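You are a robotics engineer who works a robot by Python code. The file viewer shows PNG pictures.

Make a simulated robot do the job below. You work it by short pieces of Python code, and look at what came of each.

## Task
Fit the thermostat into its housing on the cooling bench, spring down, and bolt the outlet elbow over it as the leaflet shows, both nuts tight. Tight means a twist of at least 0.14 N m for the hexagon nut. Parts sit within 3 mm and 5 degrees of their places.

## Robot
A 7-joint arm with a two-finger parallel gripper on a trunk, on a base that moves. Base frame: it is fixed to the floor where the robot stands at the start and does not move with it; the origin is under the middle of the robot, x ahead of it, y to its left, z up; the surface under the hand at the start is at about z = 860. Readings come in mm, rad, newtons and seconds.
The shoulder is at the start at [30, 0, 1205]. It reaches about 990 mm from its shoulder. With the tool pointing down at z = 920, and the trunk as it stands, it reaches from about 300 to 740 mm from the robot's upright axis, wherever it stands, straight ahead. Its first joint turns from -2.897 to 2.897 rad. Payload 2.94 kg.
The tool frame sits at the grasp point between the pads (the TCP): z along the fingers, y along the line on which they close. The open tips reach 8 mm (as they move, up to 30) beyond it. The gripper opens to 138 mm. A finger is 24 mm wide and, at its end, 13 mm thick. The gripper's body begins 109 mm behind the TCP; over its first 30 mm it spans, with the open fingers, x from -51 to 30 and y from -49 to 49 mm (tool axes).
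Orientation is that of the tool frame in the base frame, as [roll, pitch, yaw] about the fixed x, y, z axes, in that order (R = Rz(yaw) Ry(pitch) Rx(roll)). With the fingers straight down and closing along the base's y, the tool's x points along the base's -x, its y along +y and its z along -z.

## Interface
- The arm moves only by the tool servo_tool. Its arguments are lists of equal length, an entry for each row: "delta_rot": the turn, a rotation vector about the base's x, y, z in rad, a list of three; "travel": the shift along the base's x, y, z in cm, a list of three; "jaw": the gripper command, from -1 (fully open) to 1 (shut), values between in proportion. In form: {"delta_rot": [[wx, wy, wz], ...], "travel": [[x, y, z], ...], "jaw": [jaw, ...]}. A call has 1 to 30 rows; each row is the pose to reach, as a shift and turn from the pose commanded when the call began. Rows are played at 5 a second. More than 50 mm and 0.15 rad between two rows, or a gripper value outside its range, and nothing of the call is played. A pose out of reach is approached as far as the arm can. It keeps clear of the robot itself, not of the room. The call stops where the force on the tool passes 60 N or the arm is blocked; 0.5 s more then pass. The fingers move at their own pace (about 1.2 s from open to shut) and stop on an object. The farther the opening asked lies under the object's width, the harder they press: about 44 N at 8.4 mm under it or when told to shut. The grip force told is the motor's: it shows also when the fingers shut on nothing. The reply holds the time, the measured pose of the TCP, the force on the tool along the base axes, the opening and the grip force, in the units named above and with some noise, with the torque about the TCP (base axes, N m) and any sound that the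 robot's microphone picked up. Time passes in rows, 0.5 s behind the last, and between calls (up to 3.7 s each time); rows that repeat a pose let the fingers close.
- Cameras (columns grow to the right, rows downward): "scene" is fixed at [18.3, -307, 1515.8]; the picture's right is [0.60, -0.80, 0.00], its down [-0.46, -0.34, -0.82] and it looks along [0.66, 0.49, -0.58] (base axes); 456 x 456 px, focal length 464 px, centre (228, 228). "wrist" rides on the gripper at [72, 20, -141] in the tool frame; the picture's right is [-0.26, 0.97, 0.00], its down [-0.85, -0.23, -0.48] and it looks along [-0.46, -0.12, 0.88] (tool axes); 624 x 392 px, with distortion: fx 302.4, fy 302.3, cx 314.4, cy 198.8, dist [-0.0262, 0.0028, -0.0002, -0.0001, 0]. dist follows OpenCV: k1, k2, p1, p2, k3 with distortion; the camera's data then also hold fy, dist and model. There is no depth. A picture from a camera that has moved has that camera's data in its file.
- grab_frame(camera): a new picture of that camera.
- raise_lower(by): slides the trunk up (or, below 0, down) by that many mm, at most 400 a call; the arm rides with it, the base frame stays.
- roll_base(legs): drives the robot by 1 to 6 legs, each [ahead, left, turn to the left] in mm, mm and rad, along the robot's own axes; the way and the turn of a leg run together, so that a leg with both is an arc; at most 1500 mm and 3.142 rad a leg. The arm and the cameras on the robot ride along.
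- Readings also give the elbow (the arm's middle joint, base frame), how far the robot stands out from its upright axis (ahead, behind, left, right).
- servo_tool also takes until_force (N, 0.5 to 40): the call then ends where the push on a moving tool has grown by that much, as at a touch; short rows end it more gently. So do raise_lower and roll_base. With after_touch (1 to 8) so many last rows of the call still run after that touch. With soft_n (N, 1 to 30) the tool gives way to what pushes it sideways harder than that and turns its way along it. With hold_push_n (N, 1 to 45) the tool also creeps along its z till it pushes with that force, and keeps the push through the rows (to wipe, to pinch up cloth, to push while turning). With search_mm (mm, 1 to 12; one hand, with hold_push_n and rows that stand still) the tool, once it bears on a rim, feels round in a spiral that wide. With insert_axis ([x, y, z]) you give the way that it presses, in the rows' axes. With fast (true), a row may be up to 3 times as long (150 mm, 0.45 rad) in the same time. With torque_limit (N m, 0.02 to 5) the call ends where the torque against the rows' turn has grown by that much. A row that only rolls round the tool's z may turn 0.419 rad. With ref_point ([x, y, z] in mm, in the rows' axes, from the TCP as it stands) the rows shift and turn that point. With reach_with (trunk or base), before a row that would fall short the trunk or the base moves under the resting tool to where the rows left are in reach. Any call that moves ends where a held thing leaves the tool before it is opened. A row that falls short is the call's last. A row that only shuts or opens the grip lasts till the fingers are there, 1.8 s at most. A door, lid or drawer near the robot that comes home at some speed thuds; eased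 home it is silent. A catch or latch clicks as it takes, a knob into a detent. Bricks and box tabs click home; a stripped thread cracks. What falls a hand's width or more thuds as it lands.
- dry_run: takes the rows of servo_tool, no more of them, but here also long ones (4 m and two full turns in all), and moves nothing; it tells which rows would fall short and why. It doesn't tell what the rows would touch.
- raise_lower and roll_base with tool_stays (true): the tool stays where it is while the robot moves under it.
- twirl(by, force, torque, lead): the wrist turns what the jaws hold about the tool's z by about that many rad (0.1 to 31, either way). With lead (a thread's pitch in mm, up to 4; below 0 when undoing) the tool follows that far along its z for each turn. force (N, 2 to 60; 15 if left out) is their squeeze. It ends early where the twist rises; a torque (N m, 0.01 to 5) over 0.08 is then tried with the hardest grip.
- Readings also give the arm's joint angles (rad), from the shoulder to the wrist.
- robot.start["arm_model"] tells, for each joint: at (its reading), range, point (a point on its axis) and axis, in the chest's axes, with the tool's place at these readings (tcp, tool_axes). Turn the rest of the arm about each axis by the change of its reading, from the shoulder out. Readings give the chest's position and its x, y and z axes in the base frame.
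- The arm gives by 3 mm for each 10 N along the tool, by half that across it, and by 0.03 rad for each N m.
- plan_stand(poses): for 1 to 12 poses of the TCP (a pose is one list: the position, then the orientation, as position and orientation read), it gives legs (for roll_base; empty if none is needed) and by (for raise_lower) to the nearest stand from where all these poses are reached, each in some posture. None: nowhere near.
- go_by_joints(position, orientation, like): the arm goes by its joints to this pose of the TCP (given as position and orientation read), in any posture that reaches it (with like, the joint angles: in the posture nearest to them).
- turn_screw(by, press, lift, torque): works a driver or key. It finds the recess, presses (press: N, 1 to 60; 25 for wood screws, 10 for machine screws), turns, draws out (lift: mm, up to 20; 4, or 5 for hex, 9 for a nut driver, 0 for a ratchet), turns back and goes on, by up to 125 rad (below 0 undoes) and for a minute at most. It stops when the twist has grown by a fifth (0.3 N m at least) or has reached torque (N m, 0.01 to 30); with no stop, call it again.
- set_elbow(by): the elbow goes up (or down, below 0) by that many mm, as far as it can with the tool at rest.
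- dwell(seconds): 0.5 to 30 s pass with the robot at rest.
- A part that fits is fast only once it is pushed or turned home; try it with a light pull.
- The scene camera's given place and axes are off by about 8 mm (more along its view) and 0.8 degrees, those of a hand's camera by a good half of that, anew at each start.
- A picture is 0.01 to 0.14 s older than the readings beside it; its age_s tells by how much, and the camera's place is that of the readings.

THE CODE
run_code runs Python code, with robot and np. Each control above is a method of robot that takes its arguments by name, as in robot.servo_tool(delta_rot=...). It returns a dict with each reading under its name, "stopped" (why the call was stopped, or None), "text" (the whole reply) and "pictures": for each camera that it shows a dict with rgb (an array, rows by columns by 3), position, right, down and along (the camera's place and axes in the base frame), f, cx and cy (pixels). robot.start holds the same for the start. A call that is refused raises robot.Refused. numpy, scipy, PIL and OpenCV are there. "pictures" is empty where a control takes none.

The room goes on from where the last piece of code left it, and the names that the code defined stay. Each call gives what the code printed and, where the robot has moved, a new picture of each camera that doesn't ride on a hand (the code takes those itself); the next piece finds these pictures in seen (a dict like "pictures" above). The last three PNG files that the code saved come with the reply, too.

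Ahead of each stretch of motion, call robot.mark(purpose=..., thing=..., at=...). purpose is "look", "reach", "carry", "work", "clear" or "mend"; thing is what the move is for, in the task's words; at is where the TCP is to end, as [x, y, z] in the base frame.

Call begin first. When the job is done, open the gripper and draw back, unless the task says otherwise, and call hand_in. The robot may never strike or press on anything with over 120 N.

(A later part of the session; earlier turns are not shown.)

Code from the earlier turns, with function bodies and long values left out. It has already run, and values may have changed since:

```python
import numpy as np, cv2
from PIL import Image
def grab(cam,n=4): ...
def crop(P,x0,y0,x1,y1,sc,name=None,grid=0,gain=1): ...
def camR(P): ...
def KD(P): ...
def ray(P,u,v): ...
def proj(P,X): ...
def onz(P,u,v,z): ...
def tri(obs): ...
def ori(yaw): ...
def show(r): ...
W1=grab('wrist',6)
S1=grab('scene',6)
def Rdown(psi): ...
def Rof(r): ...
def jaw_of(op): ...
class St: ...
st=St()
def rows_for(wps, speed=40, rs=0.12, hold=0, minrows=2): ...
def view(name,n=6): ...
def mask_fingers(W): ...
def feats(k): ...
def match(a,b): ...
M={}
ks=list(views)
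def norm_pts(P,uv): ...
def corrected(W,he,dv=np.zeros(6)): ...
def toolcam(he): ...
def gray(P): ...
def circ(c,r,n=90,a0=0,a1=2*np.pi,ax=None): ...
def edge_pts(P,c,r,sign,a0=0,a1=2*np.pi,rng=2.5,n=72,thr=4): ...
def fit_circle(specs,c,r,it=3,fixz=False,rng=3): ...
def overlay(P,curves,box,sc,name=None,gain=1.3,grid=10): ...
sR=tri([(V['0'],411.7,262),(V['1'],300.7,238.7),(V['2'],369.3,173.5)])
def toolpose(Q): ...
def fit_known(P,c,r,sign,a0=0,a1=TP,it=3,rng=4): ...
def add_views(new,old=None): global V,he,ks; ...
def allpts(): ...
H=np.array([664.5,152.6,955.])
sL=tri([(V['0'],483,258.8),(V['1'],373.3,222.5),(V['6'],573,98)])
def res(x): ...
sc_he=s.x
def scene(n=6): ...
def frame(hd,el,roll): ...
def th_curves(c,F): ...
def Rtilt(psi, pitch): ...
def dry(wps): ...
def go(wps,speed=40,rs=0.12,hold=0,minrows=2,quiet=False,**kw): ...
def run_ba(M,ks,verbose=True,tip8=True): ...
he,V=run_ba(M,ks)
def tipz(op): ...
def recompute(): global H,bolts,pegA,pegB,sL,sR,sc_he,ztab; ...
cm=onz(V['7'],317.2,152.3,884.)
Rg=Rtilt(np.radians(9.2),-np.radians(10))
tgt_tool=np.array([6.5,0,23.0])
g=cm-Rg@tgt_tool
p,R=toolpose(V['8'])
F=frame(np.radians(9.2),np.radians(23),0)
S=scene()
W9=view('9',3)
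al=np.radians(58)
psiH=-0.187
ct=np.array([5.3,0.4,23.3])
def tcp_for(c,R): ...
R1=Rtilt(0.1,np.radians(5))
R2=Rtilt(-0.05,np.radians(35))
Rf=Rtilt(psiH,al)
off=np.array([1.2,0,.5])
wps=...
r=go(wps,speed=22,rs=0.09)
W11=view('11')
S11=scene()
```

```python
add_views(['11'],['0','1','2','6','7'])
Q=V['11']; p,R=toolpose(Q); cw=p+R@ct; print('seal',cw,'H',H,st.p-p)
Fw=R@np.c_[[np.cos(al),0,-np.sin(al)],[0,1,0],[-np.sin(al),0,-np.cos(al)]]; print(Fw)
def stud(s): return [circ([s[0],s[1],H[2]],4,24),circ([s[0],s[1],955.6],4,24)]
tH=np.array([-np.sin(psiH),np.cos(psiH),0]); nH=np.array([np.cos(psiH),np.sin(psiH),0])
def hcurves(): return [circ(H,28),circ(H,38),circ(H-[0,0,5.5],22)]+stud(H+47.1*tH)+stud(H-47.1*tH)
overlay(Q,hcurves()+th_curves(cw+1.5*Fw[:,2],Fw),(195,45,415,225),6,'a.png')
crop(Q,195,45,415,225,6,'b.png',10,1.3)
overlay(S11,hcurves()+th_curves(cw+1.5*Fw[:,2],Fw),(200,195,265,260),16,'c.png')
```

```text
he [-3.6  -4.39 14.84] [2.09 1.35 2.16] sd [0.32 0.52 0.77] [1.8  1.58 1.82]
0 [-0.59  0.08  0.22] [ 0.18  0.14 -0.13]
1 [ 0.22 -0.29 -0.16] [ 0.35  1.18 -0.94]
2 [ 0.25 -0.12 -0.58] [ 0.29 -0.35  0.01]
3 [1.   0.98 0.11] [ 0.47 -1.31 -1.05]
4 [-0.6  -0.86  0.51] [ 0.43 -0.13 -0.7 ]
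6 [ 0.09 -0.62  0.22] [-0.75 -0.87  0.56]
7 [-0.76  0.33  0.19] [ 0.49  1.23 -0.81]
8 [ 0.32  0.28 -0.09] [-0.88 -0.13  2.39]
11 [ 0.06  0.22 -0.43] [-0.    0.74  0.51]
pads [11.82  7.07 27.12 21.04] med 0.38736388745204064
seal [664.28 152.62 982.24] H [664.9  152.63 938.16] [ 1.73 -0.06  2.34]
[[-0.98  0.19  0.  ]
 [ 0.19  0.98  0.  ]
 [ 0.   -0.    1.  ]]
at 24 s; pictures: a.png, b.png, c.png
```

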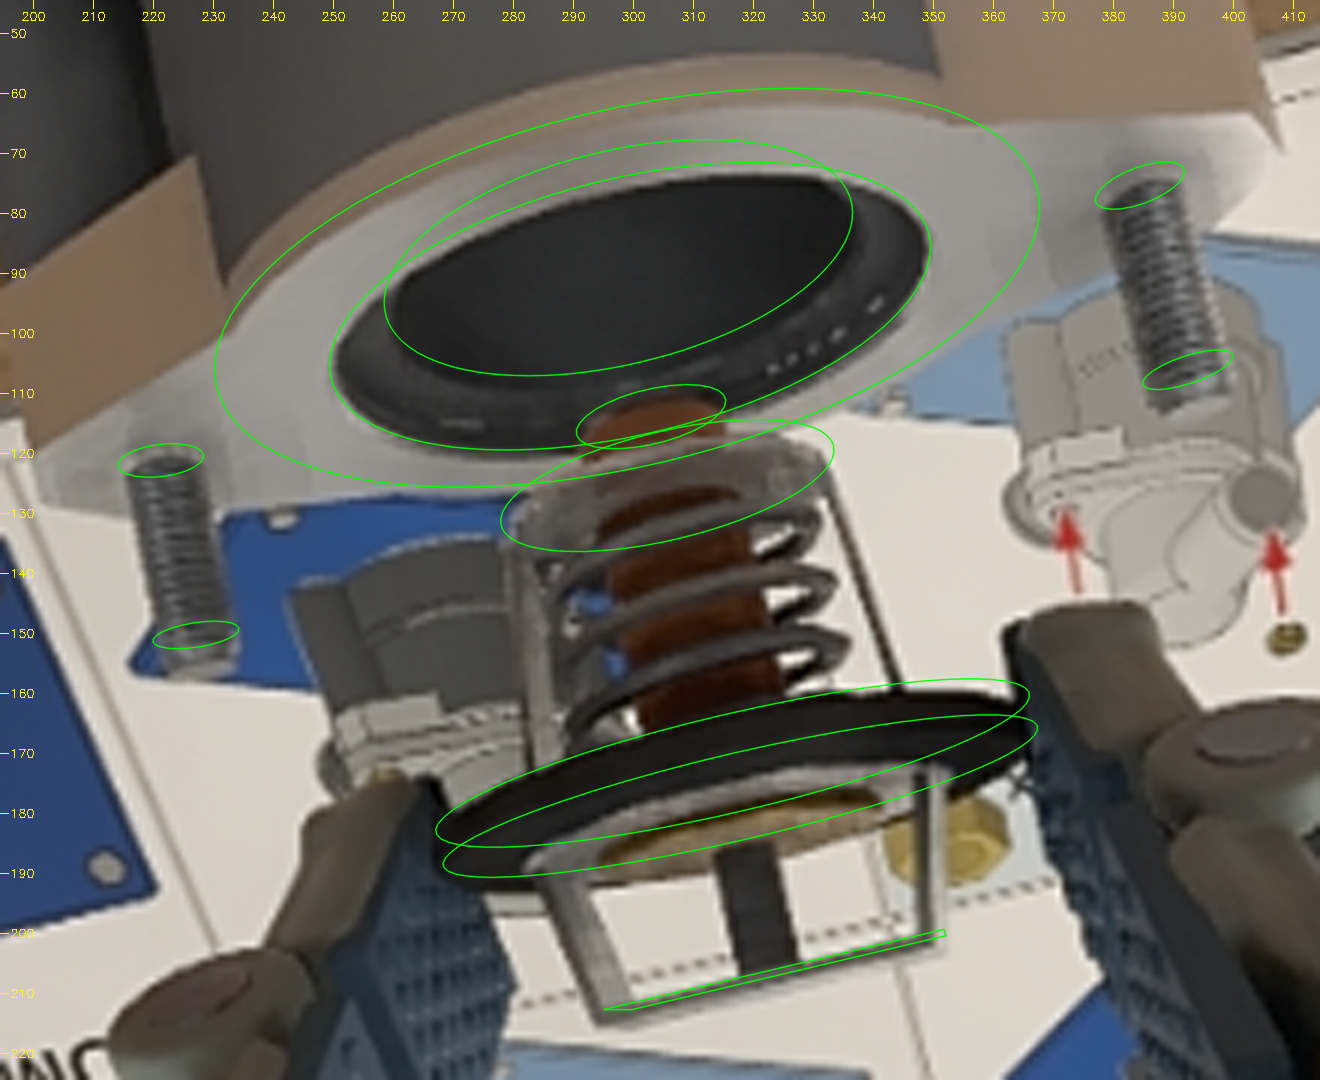

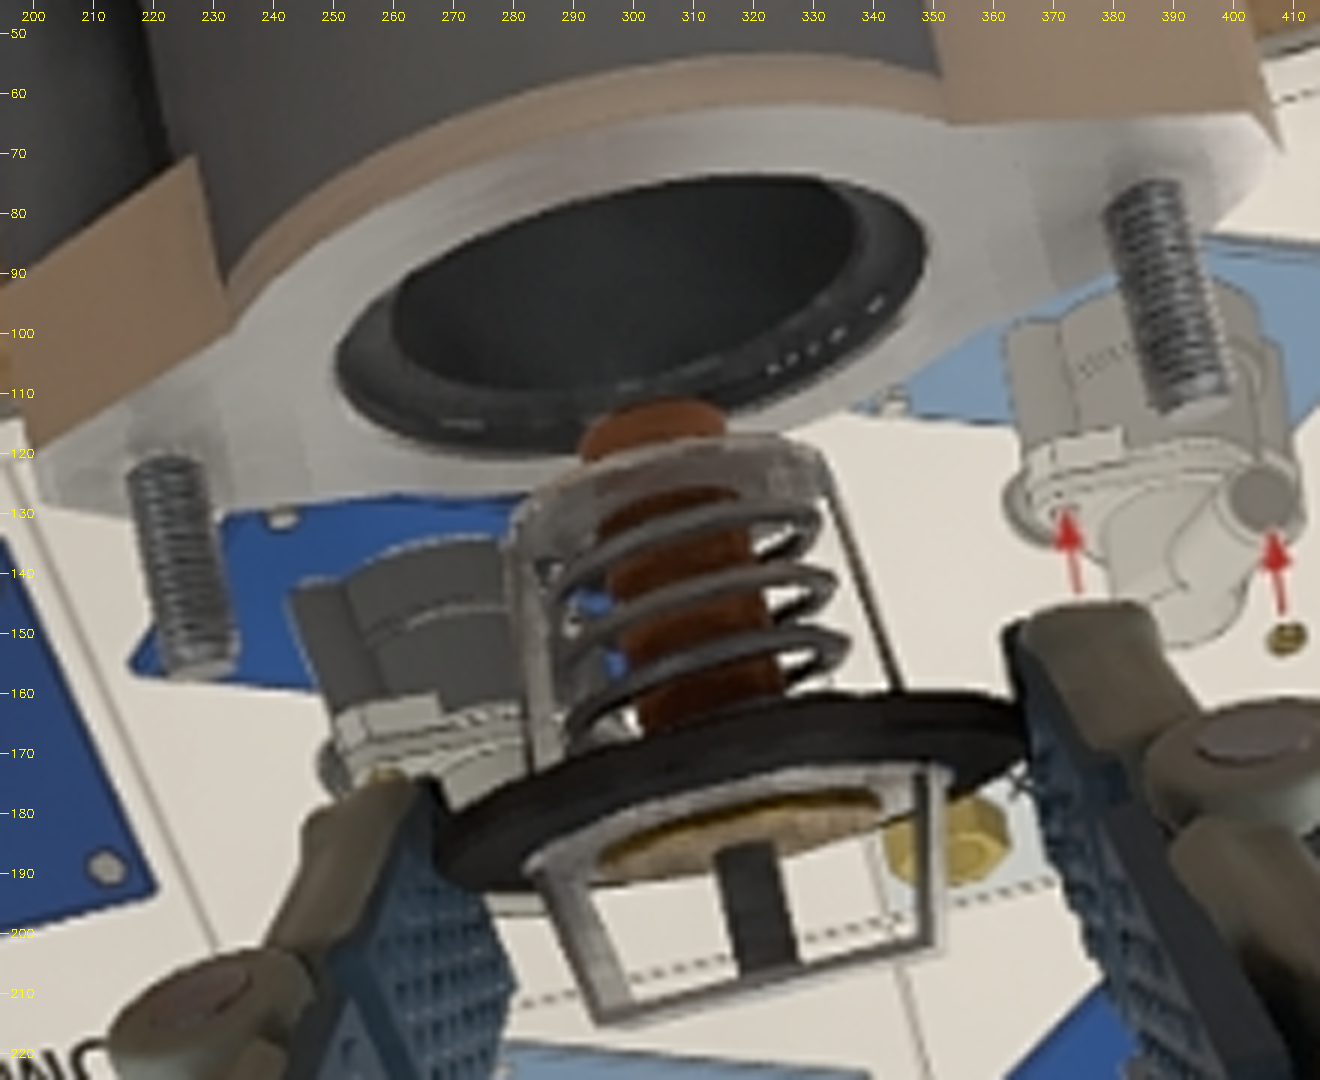

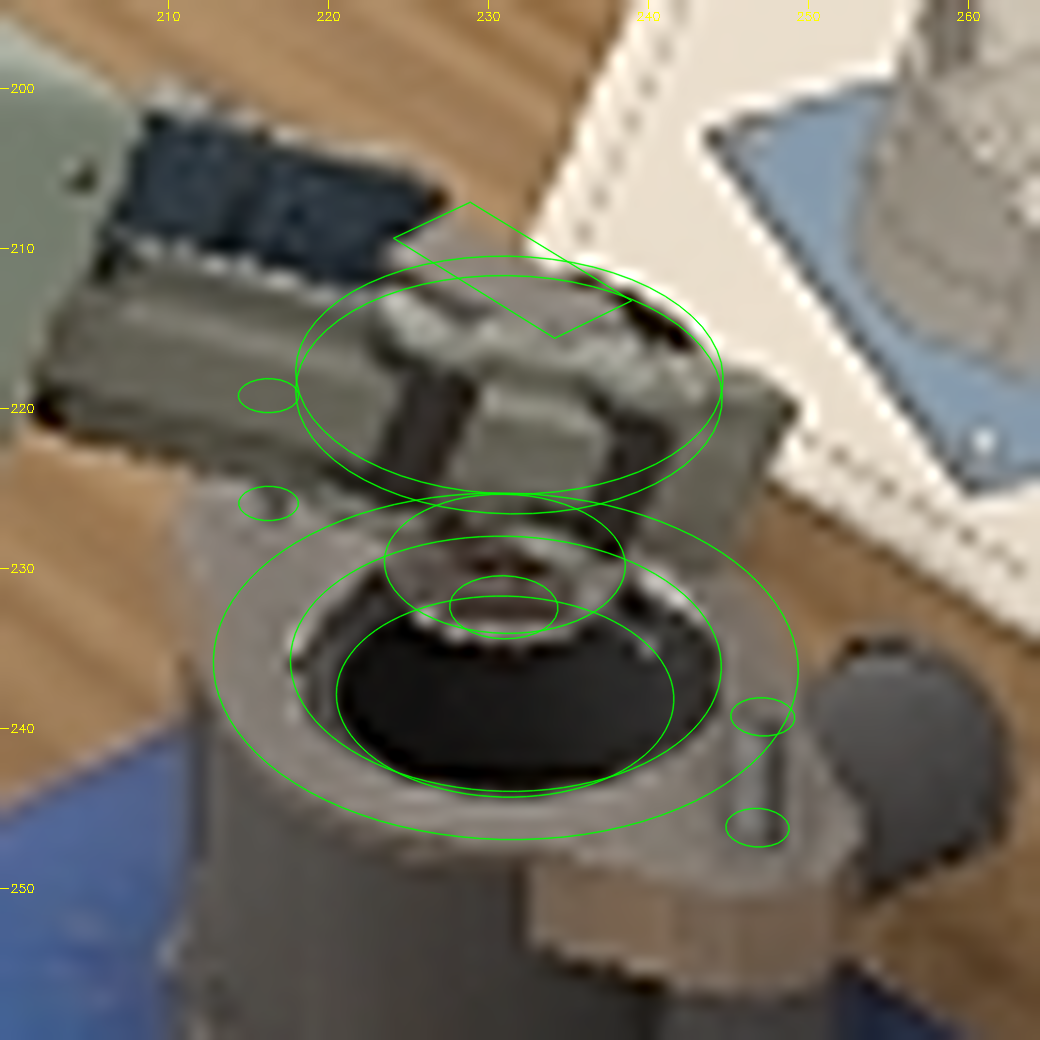

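```python
recompute()
Q=V['11']; 
o,d=ray(Q,316.8,176.7); T=toolcam(he)
cw=o+d*161.7/(d@camR(Q)[:,2]); p,R=toolpose(Q); ct=R.T@(cw-p); print(cw,ct,H)
dlt=H+[0,0,15]-cw; print(dlt)
r=go([(st.p+dlt*[1,1,.3],Rf,47),(st.p+dlt,Rf,47)],speed=8,until_force=4)
W12=view('12'); add_views(['12'],['11','6','2'])
Q=V['12']; p,R=toolpose(Q); cw=p+R@ct; print('seal',cw,'H',H)
overlay(Q,hcurves()+th_curves(cw+1.5*Fw[:,2],Fw)[:2],(205,100,425,240),6,'a.png')
S12=scene(); overlay(S12,[circ(H,28),circ(cw,27)],(200,195,265,260),16,'c.png')
```

```text
tab 859.9131341412765 H [664.86 152.52 939.97] 37.94581454409469 (array([665.02, 152.57, 934.46]), np.float64(21.850842660299207), np.float64(0.14604551187144565), [72, 72, 68, 71]) sL [673.12 198.92 957.34] sR (array([655.68, 106.33, 956.92]), array([1.43, 0.37, 0.77, 1.08]))
[  36.14 -306.56 1510.2 ] 0.798210479437671
[663.18 152.56 982.91] [ 5.3   0.13 22.04] [664.86 152.52 939.97]
[  1.68  -0.05 -27.94]
{'time': 25.7, 'position': [652.4, 154.8, 972.2], 'orientation': [-3.133, 1.009, 2.962], 'contact_force': [-0.4, 0.6, 0.1], 'torque': [-0.02, 0.01, 0.0], 'opening': 53.2, 'grip_force': 24.5, 'stopped': None}
['joint angles: [0.201, 0.695, 0.278, 2.412, 0.126, -0.965, -0.22]', "joints allow a turn about the tool's z of: [4.887, -5.061]", 'robot x, y, heading: [96.2, 240.9, -0.192]']
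he [-3.53 -3.77 13.54] [1.52 0.91 3.11] sd [0.3  0.49 0.66] [1.79 1.45 1.7 ]
0 [-0.6   0.21  0.16] [0.31 0.26 0.04]
1 [ 0.29 -0.22 -0.2 ] [ 0.62  1.1  -0.7 ]
2 [ 0.42 -0.02 -0.62] [ 0.21 -0.24 -0.02]
3 [1.05 0.94 0.09] [ 0.33 -1.31 -1.04]
4 [-0.54 -0.89  0.48] [ 0.3  -0.16 -0.72]
6 [ 0.23 -0.59  0.21] [-0.84 -0.77  0.55]
7 [-0.81  0.22  0.21] [ 0.4   1.27 -0.82]
8 [ 0.28  0.18 -0.08] [-0.92 -0.08  2.32]
11 [ 0.76  0.1  -0.09] [ 0.28 -0.03  0.01]
12 [-1.1   0.08 -0.16] [ 0.09 -0.13  0.3 ]
pads [11.82  5.67 25.61 19.54] med 0.3878130739825106
seal [665.81 152.23 956.24] H [664.86 152.52 939.97]
at 26 s; pictures: scene, a.png, c.png
```

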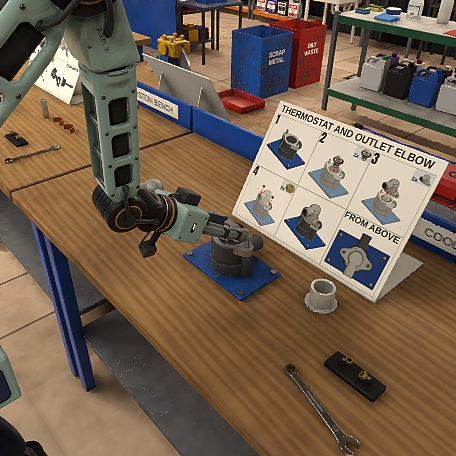

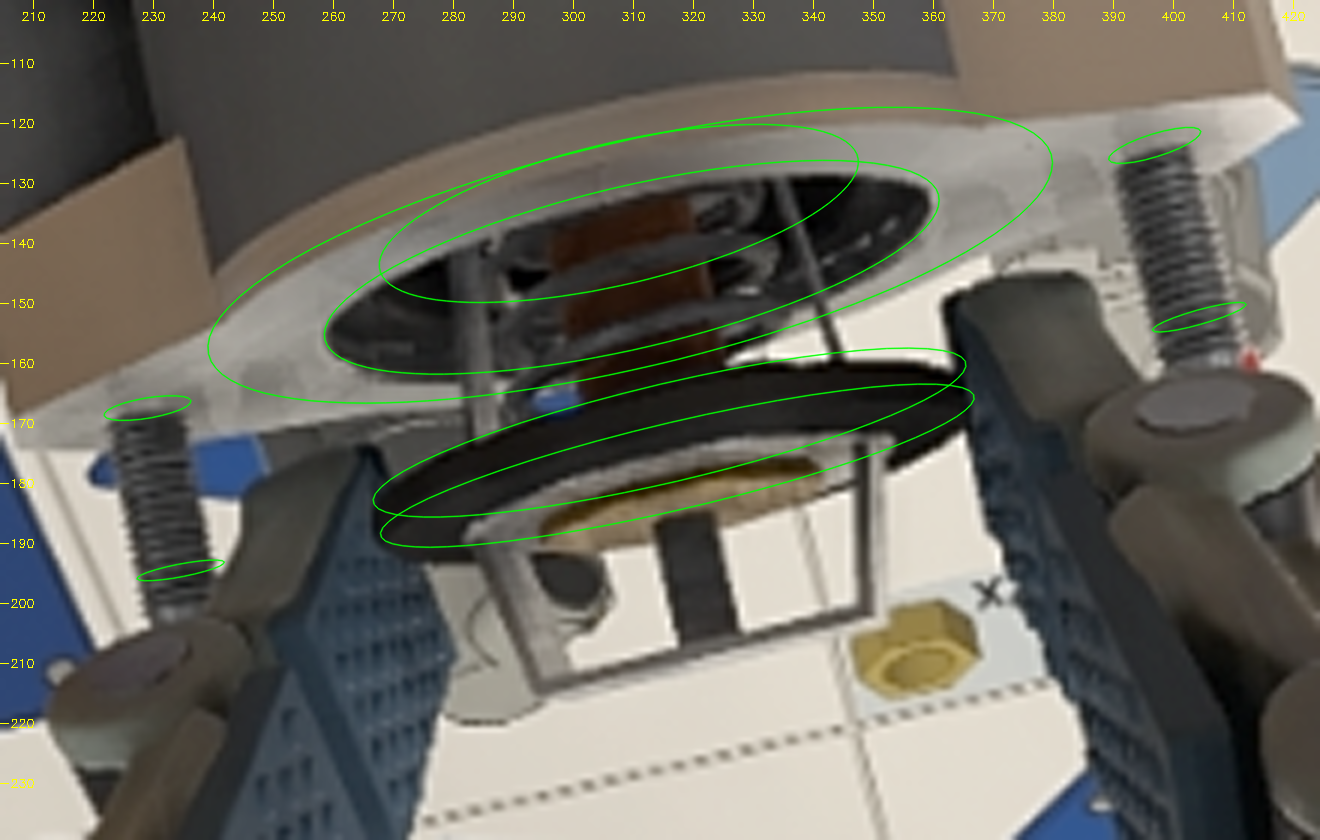

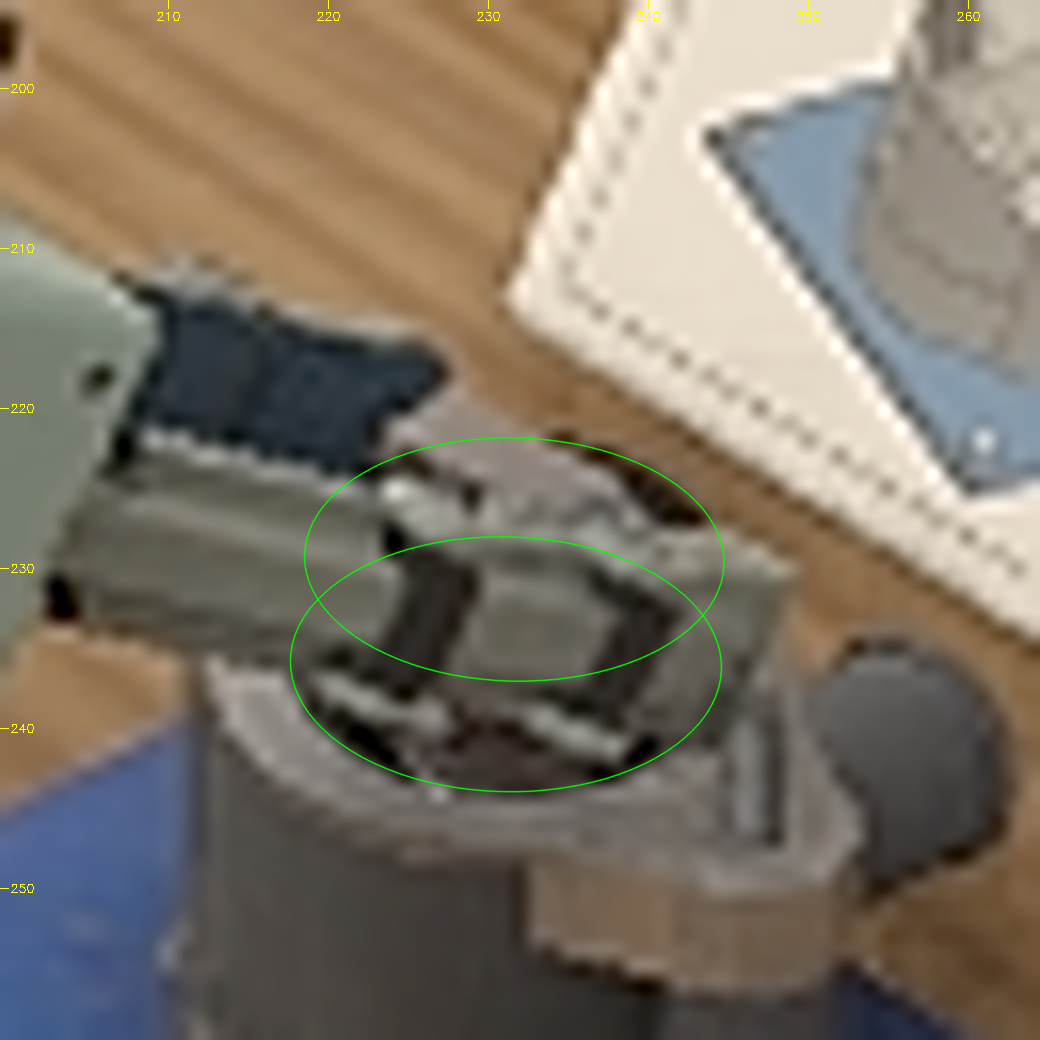

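```python
r=go([(st.p+[0.1,0,-11],Rf,47)],speed=1.5,until_force=2.5)
W13=view('13'); Q=corrected(W13,he); crop(Q,205,120,425,250,6,'a.png',10,1.3)
```

```text
{'time': 27.8, 'position': [651.4, 156.6, 966.5], 'orientation': [-3.135, 1.009, 2.96], 'contact_force': [-0.6, -0.1, 0.5], 'torque': [0.03, -0.03, -0.01], 'opening': 53.2, 'grip_force': 24.0, 'stopped': "stopped in row 8: the force on the tool changed by as much as was asked; the commanded pose now lies on the row's line, as far along as the tool got"}
['joint angles: [0.197, 0.716, 0.274, 2.407, 0.124, -0.981, -0.22]', "joints allow a turn about the tool's z of: [4.887, -5.061]", 'robot x, y, heading: [96.2, 240.9, -0.192]', "stopped in row 8: the force on the tool changed by as much as was asked; the commanded pose now lies on the row's line, as far along as the tool got"]
at 28 s; pictures: scene, a.png
```

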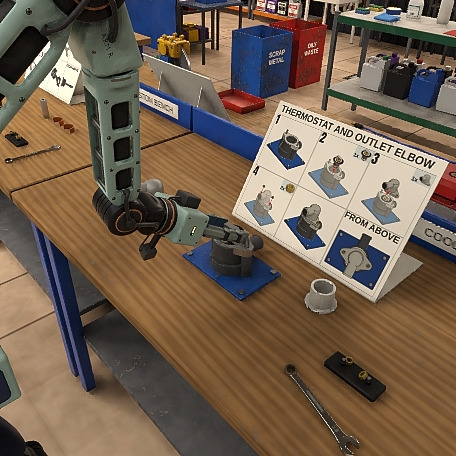

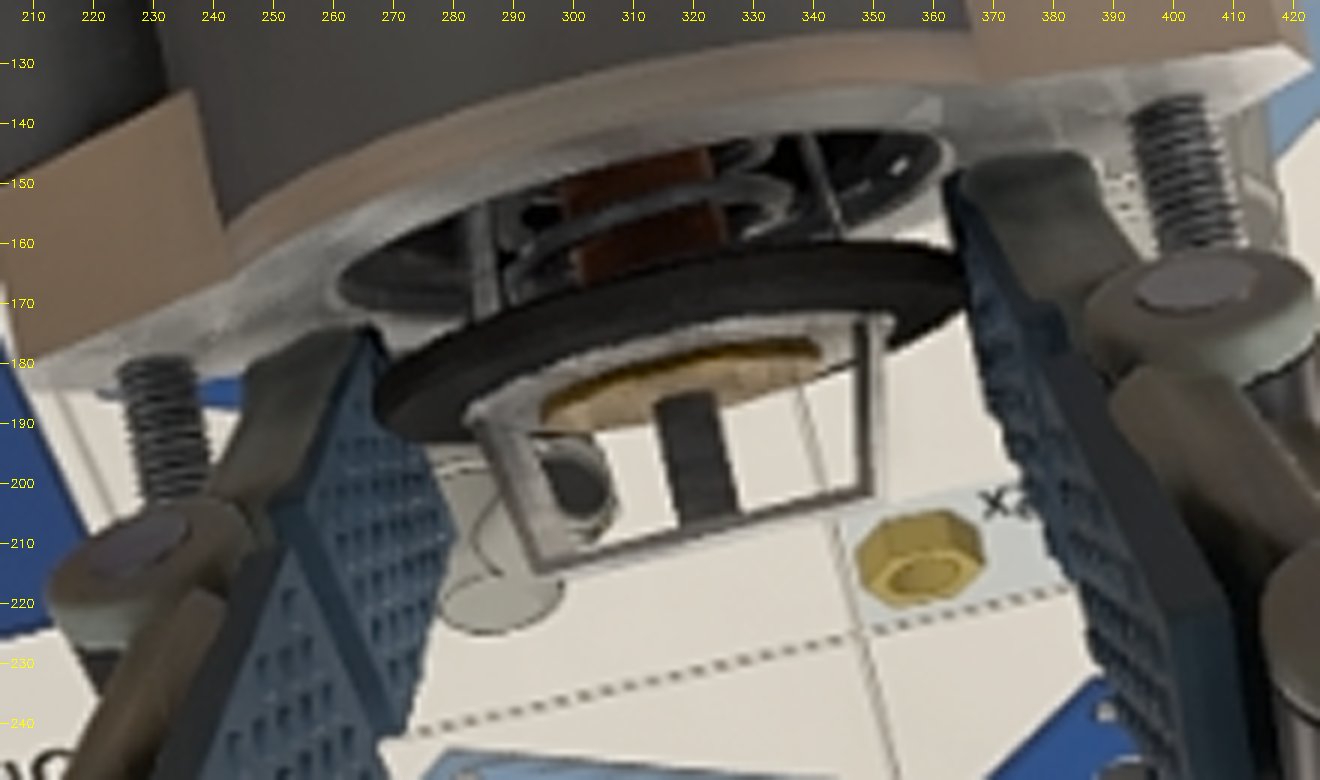

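```python
st.R=Rf
robot.mark(purpose='clear',thing='thermostat',at=st.p.tolist())
r=go([(st.p,Rf,57)],minrows=1,hold=1)
W14=view('14'); Q=corrected(W14,he); crop(Q,205,110,425,240,6,'a.png',10,1.3)
S14=scene(); crop(S14,200,195,265,260,16,'c.png',10,1.3)
```

```text
{'time': 28.5, 'position': [651.1, 154.8, 966.4], 'orientation': [-3.137, 1.007, 2.96], 'contact_force': [0.4, 0.3, -0.5], 'torque': [0.01, -0.02, 0.0], 'opening': 56.5, 'grip_force': 0.1, 'stopped': None}
['mean force: [-0.17, 0.5, 0.03]', 'joint angles: [0.201, 0.716, 0.274, 2.409, 0.12, -0.983, -0.218]', "joints allow a turn about the tool's z of: [4.887, -5.061]", 'robot x, y, heading: [96.2, 240.9, -0.192]']
at 29 s; pictures: scene, a.png, c.png
```

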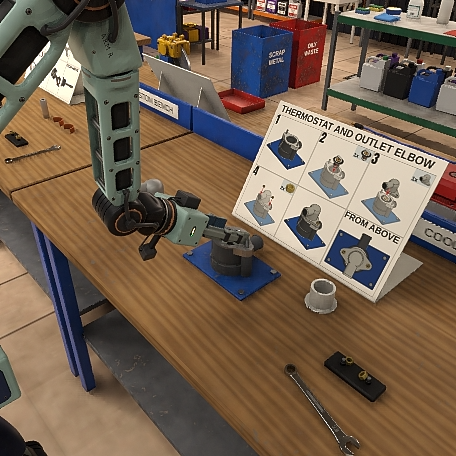

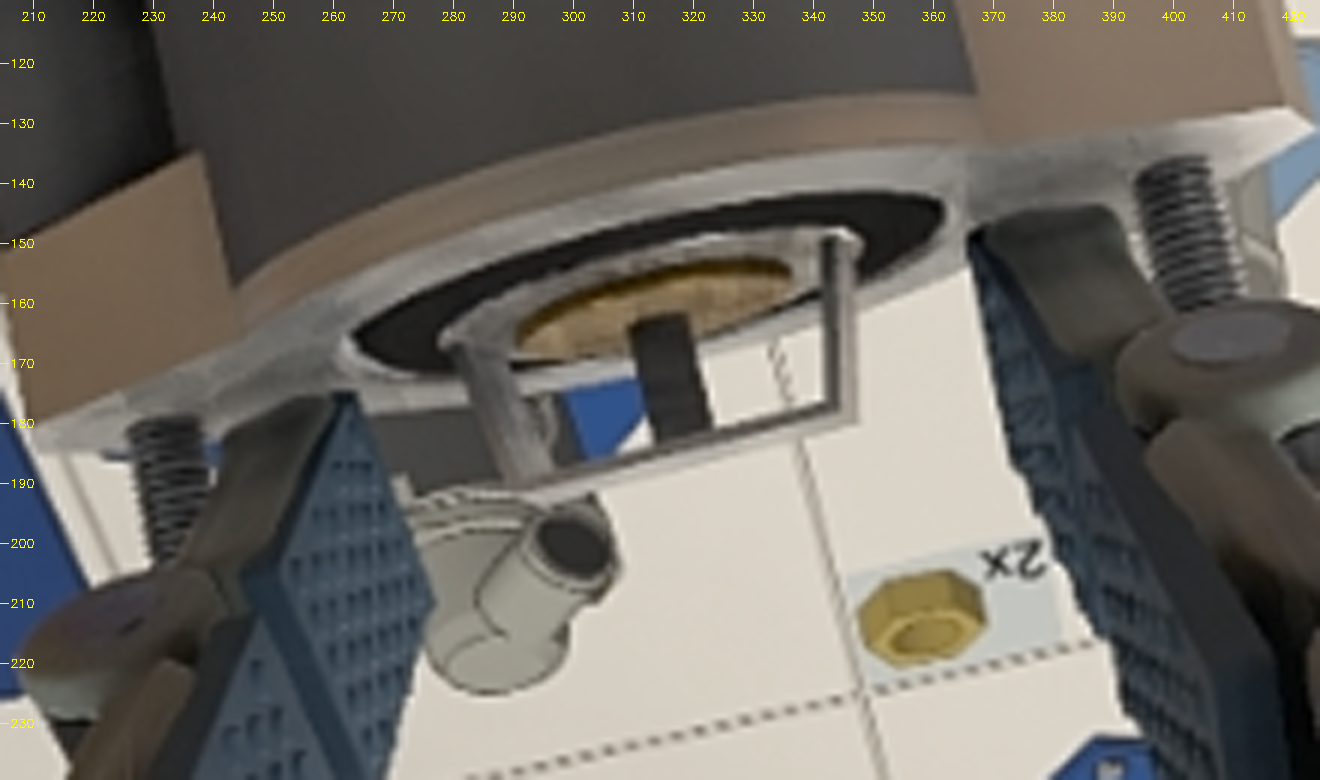

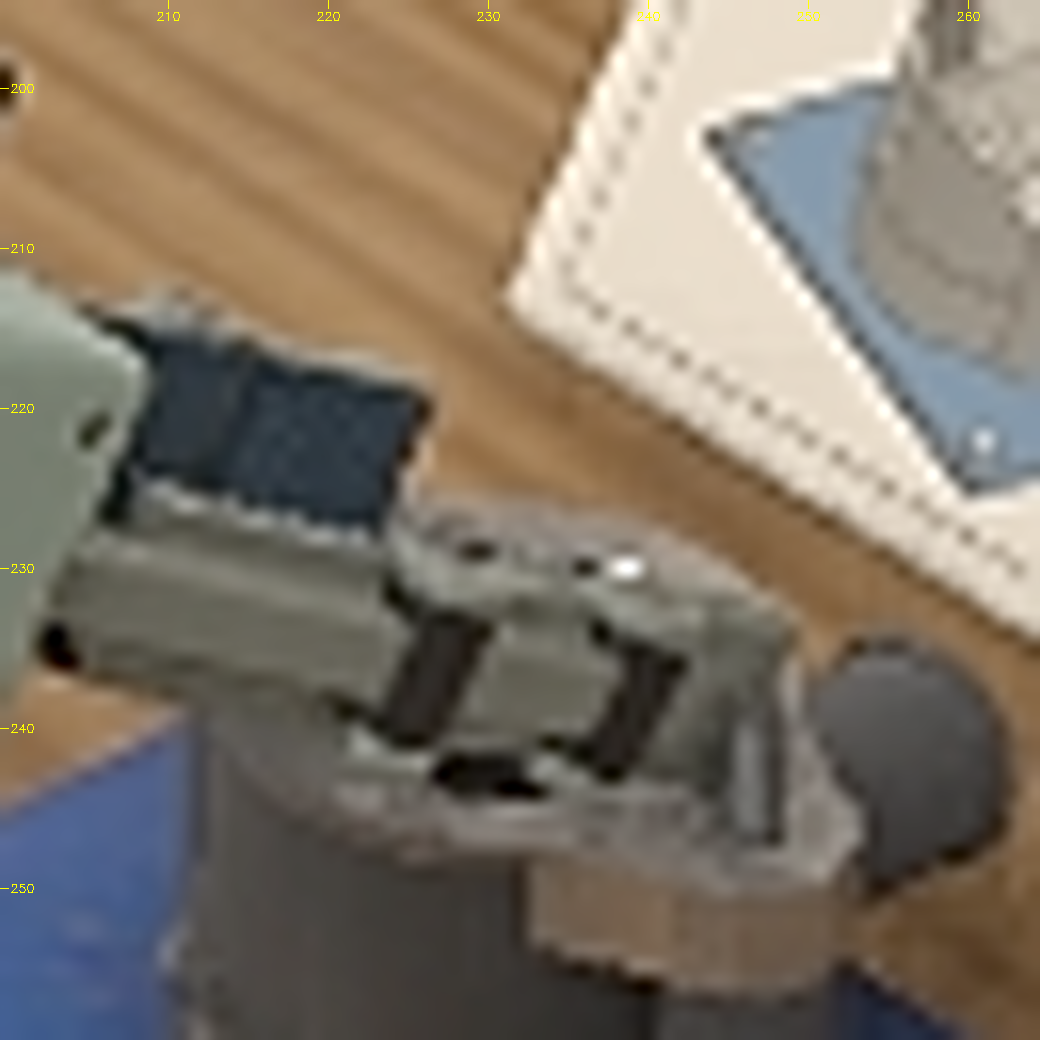

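```python
recompute()
SC=corrected(S1,sc_he)
mouth=tri([(SC,127.8,191.3),(V['1'],598,123)]); print('mouth',mouth)
hole=onz(SC,158.3,207.5,ztab+8); print('hole',hole)
for z in [905,915,925]: print(z,onz(SC,153.7,185,z))
print('dome base front',onz(SC,153.5,203.3,ztab+8))
Image.fromarray(np.hstack([crop(SC,120,172,175,217,14,None,5,1.3),crop(W1,505,110,624,200,7,None,10,1.3)])).save('a.png')
```

```text
tab 861.2461571892932 H [665.17 152.55 941.31] 37.97635239337798 (array([665.32, 152.59, 935.87]), np.float64(21.866066167202206), np.float64(0.1435435442273807), [72, 72, 68, 71]) sL [673.45 198.95 958.74] sR (array([655.93, 106.34, 958.31]), array([1.44, 0.33, 0.77, 1.1 ]))
[  35.57 -306.05 1511.38] 0.7878042423194245
mouth (array([694.41, 498.12, 907.66]), array([1.11, 1.11]))
hole [727.89 429.6  869.25]
905 [759.87 473.47 905.  ]
915 [747.92 460.62 915.  ]
925 [735.98 447.76 925.  ]
dome base front [734.7  453.32 869.25]
at 29 s; pictures: a.png
```

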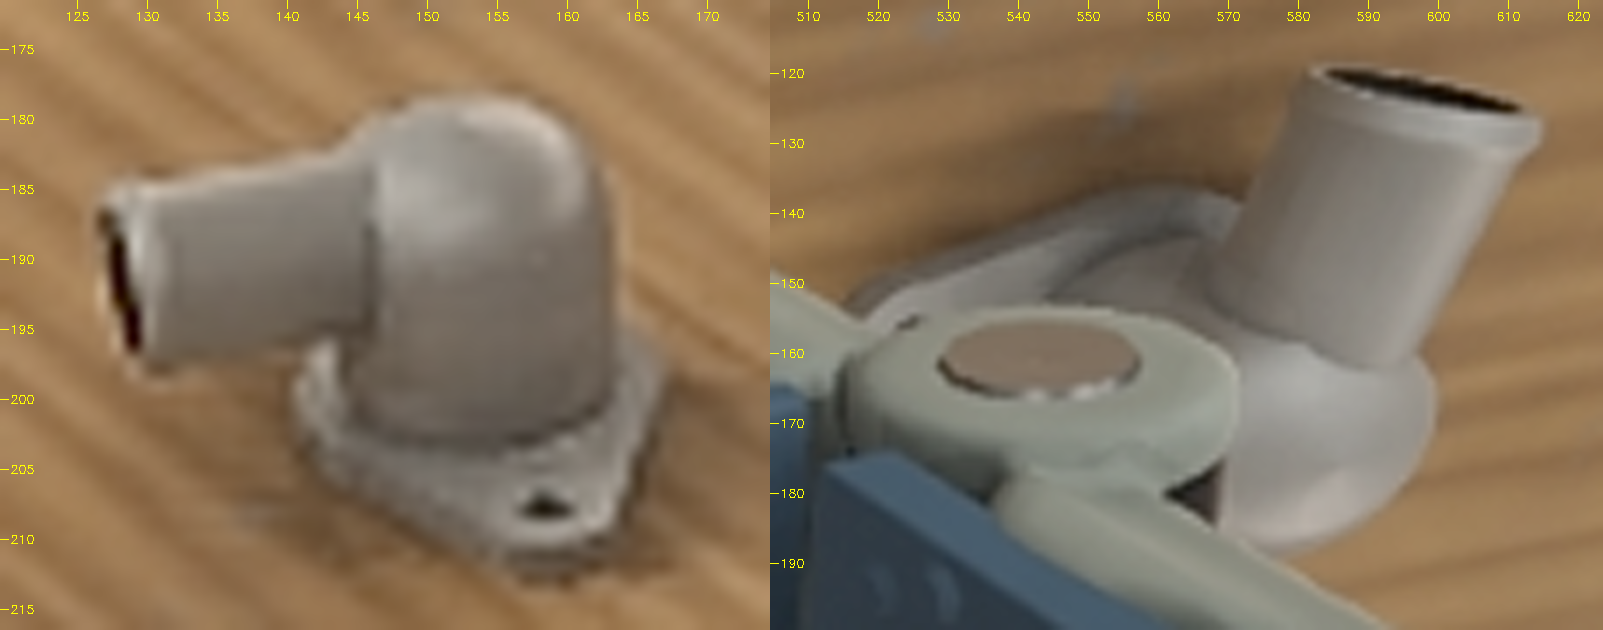

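```python
robot.mark(purpose='reach',thing='outlet elbow',at=[750,471,925])
wps=[(st.p+[0,0,12],Rf,57),(st.p+[-12,3,45],Rf,57),([645,240,1045],Rtilt(-0.25,np.radians(28)),75),([690,345,1045],Rdown(-0.33),85)]
dry(wps+[([750,471,985],Rdown(-0.45),80),([750,471,920],Rdown(-0.45),80)])
r=go(wps,speed=28,rs=0.11)
W15=view('15'); crop(W15,0,0,624,392,2,'a.png',50)
S15=scene(); crop(S15,200,205,265,265,16,'c.png',10,1.3)
```

```text
every row is in reach
{'time': 32.4, 'position': [689.8, 344.4, 1045.1], 'orientation': [-3.137, -0.007, 2.815], 'contact_force': [-0.3, -0.2, 0.2], 'torque': [-0.02, 0.03, 0.02], 'opening': 84.9, 'grip_force': 0.1, 'stopped': None}
['joint angles: [-0.82, 0.813, -0.726, 1.391, 0.553, 1.154, 0.159]', "joints allow a turn about the tool's z of: [3.142, -4.014]", 'robot x, y, heading: [96.2, 240.9, -0.192]']
at 32 s; pictures: scene, a.png, c.png
```

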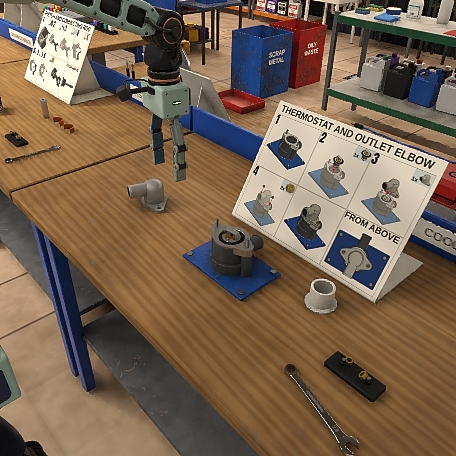

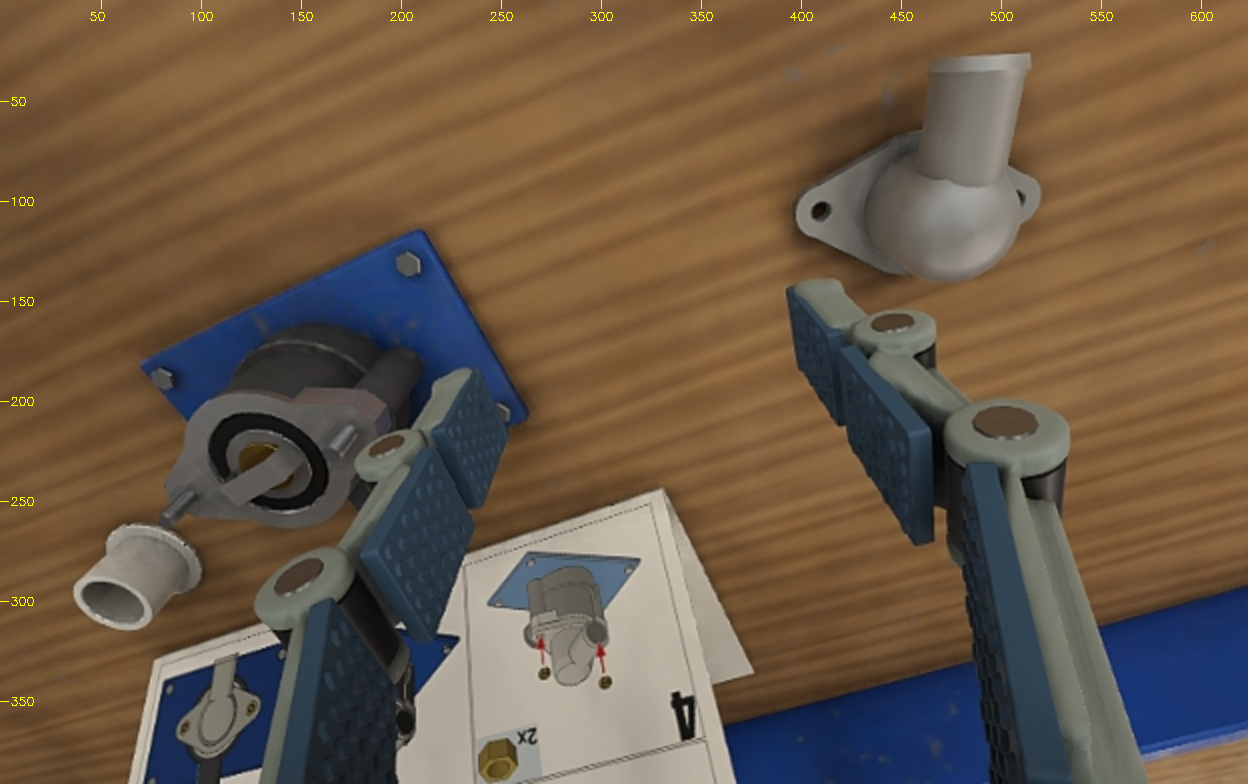

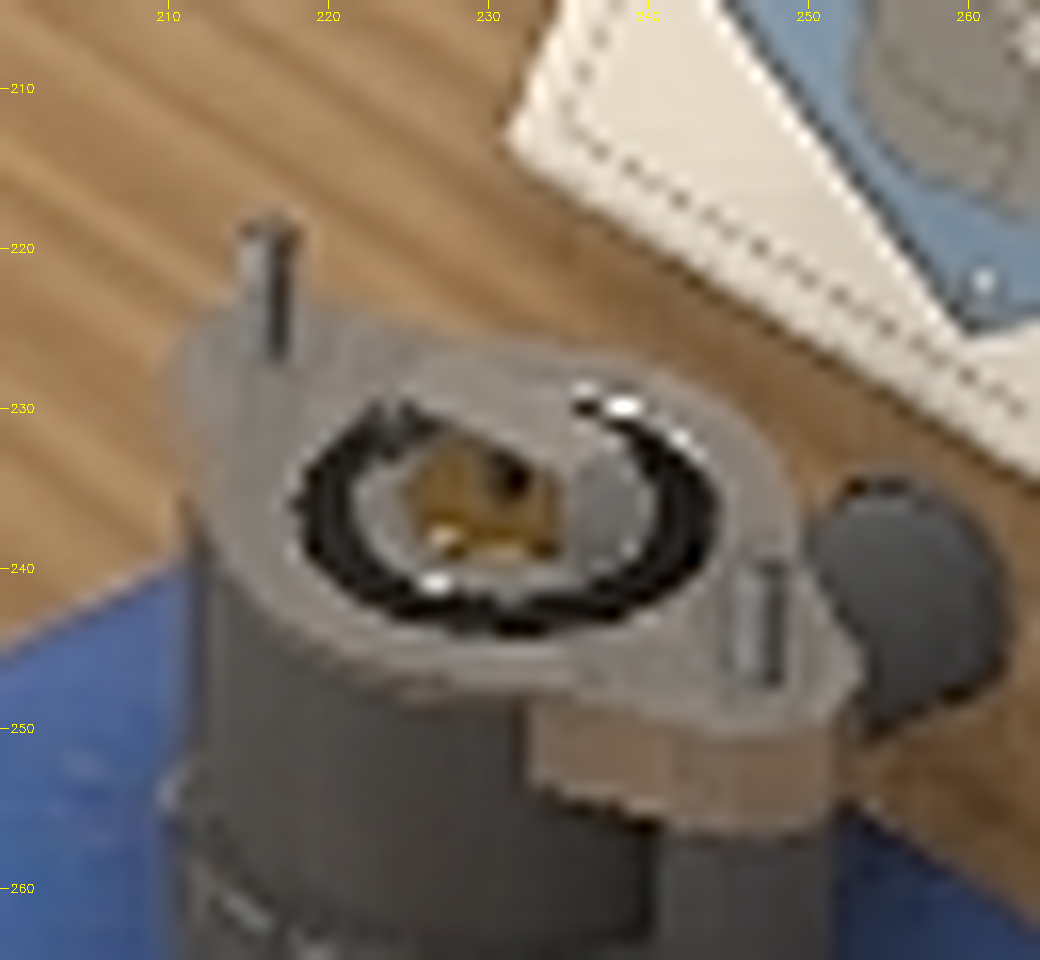

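```python
for k in list(M):
    if '11' in k or '12' in k: del M[k]
ks=[k for k in ks if k not in('11','12')]
add_views(['15'],['0','1','2','6']); recompute()
Q=V['15']; SC=corrected(S1,sc_he)
print(tri([(Q,410.3,105.3),(SC,158.3,207.5)]))
hA=onz(Q,410.3,105.3,ztab+7); hB=onz(Q,508.5,98,ztab+7); print(hA,hB,np.linalg.norm(hA-hB),np.arctan2(*(hB-hA)[1::-1])-np.pi/2,(hA+hB)/2)
crop(Q,385,15,535,150,8,'a.png',10,1.3)
overlay(Q,[circ(H,19.5),circ(H,27)]+stud(H+47.1*tH)+stud(H-47.1*tH),(70,180,210,280),9,'b.png')
```

```text
he [-3.37 -4.91 15.65] [1.05 0.13 1.69] sd [0.32 0.71 1.29] [1.7  1.55 1.67]
0 [-0.68  0.22  0.14] [ 0.65  0.34 -0.14]
1 [ 0.19  0.   -0.35] [ 0.95  1.11 -1.01]
2 [ 0.22 -0.07 -0.75] [ 0.61 -0.39  0.07]
3 [1.01 0.91 0.13] [ 0.68 -1.25 -1.02]
4 [-0.57 -0.93  0.55] [ 0.49 -0.15 -0.74]
6 [ 0.05 -0.62  0.17] [-0.36 -0.96  0.56]
7 [-0.57  0.28  0.19] [ 0.46  1.21 -1.02]
8 [ 0.5  0.2 -0.1] [-0.8  -0.44  2.13]
15 [-0.14  0.01  0.03] [-1.64  1.43  0.96]
pads [11.81  7.83 27.84 21.81] med 0.38459356481638923
tab 858.9799216198184 H [665.05 152.53 938.86] 37.96013972709906 (array([665.23, 152.59, 933.27]), np.float64(21.868388522090452), np.float64(0.14325550695477318), [72, 72, 68, 71]) sL [673.34 199.02 956.11] sR (array([655.83, 106.36, 955.83]), array([1.43, 0.46, 0.78, 1.04]))
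[  35.65 -305.97 1509.55] 0.8179848504119889
(array([726.37, 427.14, 868.27]), array([0.86, 0.86]))
[727.85 426.99 865.98] [774.6  510.22 865.98] 95.45435311294135 -0.5117659823663256 [751.23 468.6  865.98]
at 32 s; pictures: a.png, b.png
```

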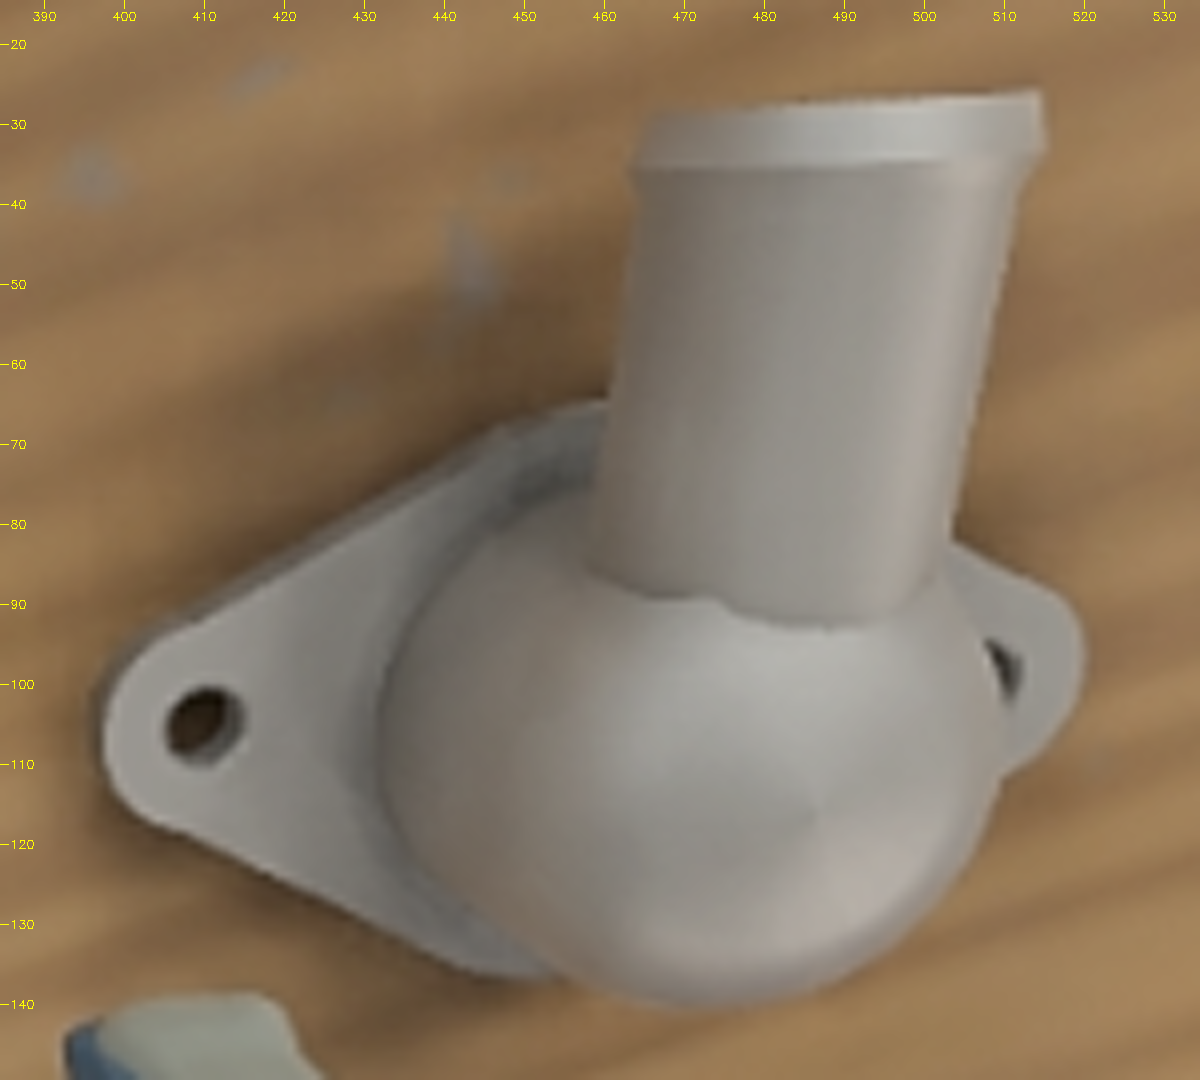

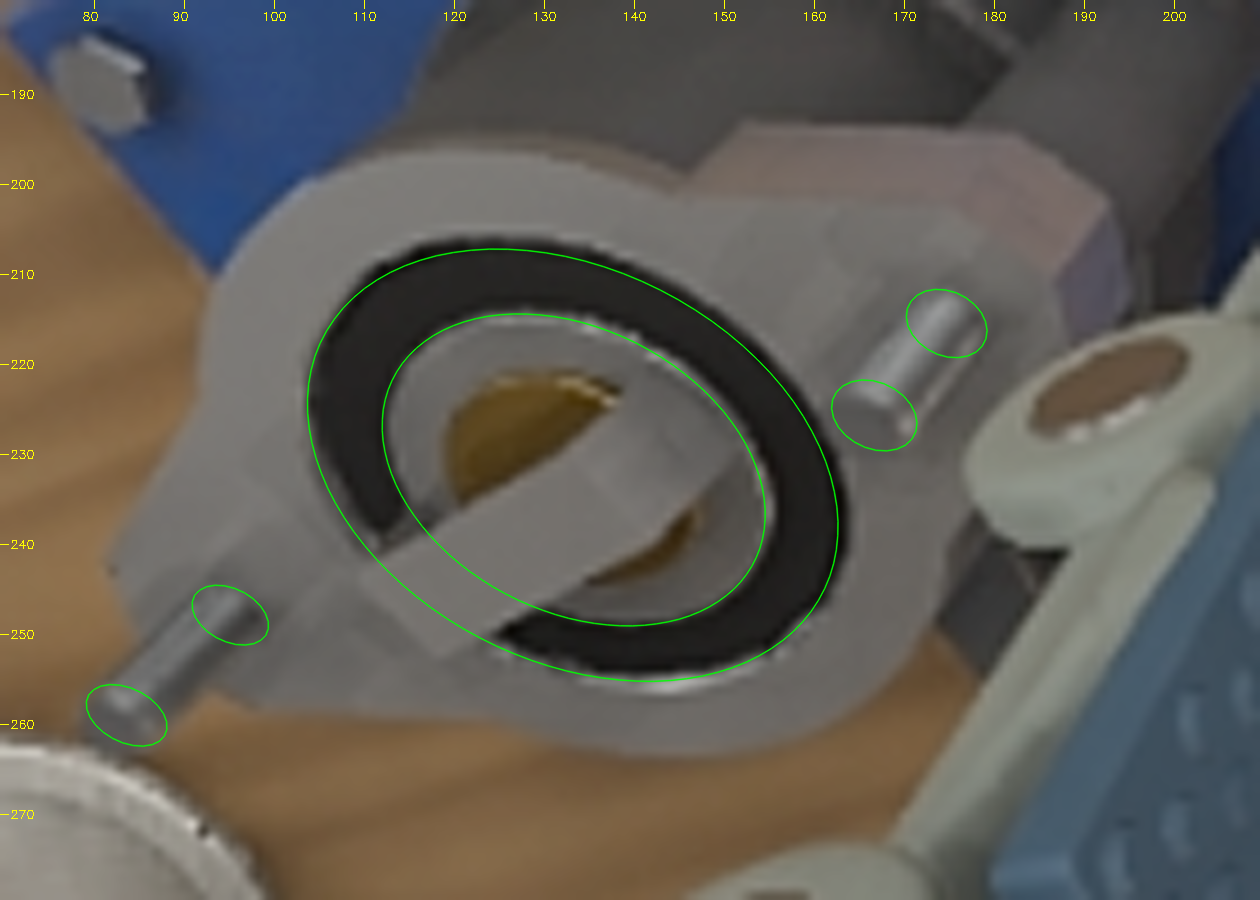

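```python
off=np.array([1,0,0.])
r=go([(np.array([750.5,468.5,990])+off,Rdown(-0.512),78)],speed=28)
W16=view('16'); add_views(['16'],['15','1']); crop(W16,0,0,624,392,2,'a.png',50); crop(W16,235,40,405,200,7,'b.png',10,1.2)
```

```text
{'time': 34.6, 'position': [753.2, 466.8, 990.4], 'orientation': [-3.135, -0.004, 2.63], 'contact_force': [-0.3, 0.4, -0.2], 'torque': [0.0, -0.02, -0.01], 'opening': 78.8, 'grip_force': 0.0, 'stopped': None}
['joint angles: [-0.799, 1.143, -0.665, 0.859, 0.62, 1.304, 0.613]', "joints allow a turn about the tool's z of: [2.443, -3.84]", 'robot x, y, heading: [96.2, 240.9, -0.192]']
he [-3.4  -4.98 15.66] [0.73 0.21 2.72] sd [0.3  0.71 1.29] [1.62 1.4  1.36]
0 [-0.66  0.27  0.05] [ 0.71  0.49 -0.08]
1 [ 0.35 -0.04 -0.36] [ 1.01  1.3  -1.02]
2 [ 0.24 -0.1  -0.76] [ 0.58 -0.35  0.08]
3 [0.95 0.92 0.11] [ 0.55 -1.23 -1.04]
4 [-0.61 -0.93  0.53] [ 0.43 -0.08 -0.73]
6 [ 0.03 -0.67  0.16] [-0.4  -0.89  0.56]
7 [-0.59  0.23  0.21] [ 0.43  1.14 -0.99]
8 [ 0.51  0.16 -0.07] [-0.82 -0.38  2.13]
15 [ 0.19 -0.11  0.11] [-1.7   1.61  0.66]
16 [-0.41  0.25  0.02] [ 0.01 -0.83 -0.08]
pads [11.81  7.85 27.88 21.84] med 0.38734741771077547
at 35 s; pictures: scene, a.png, b.png
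```

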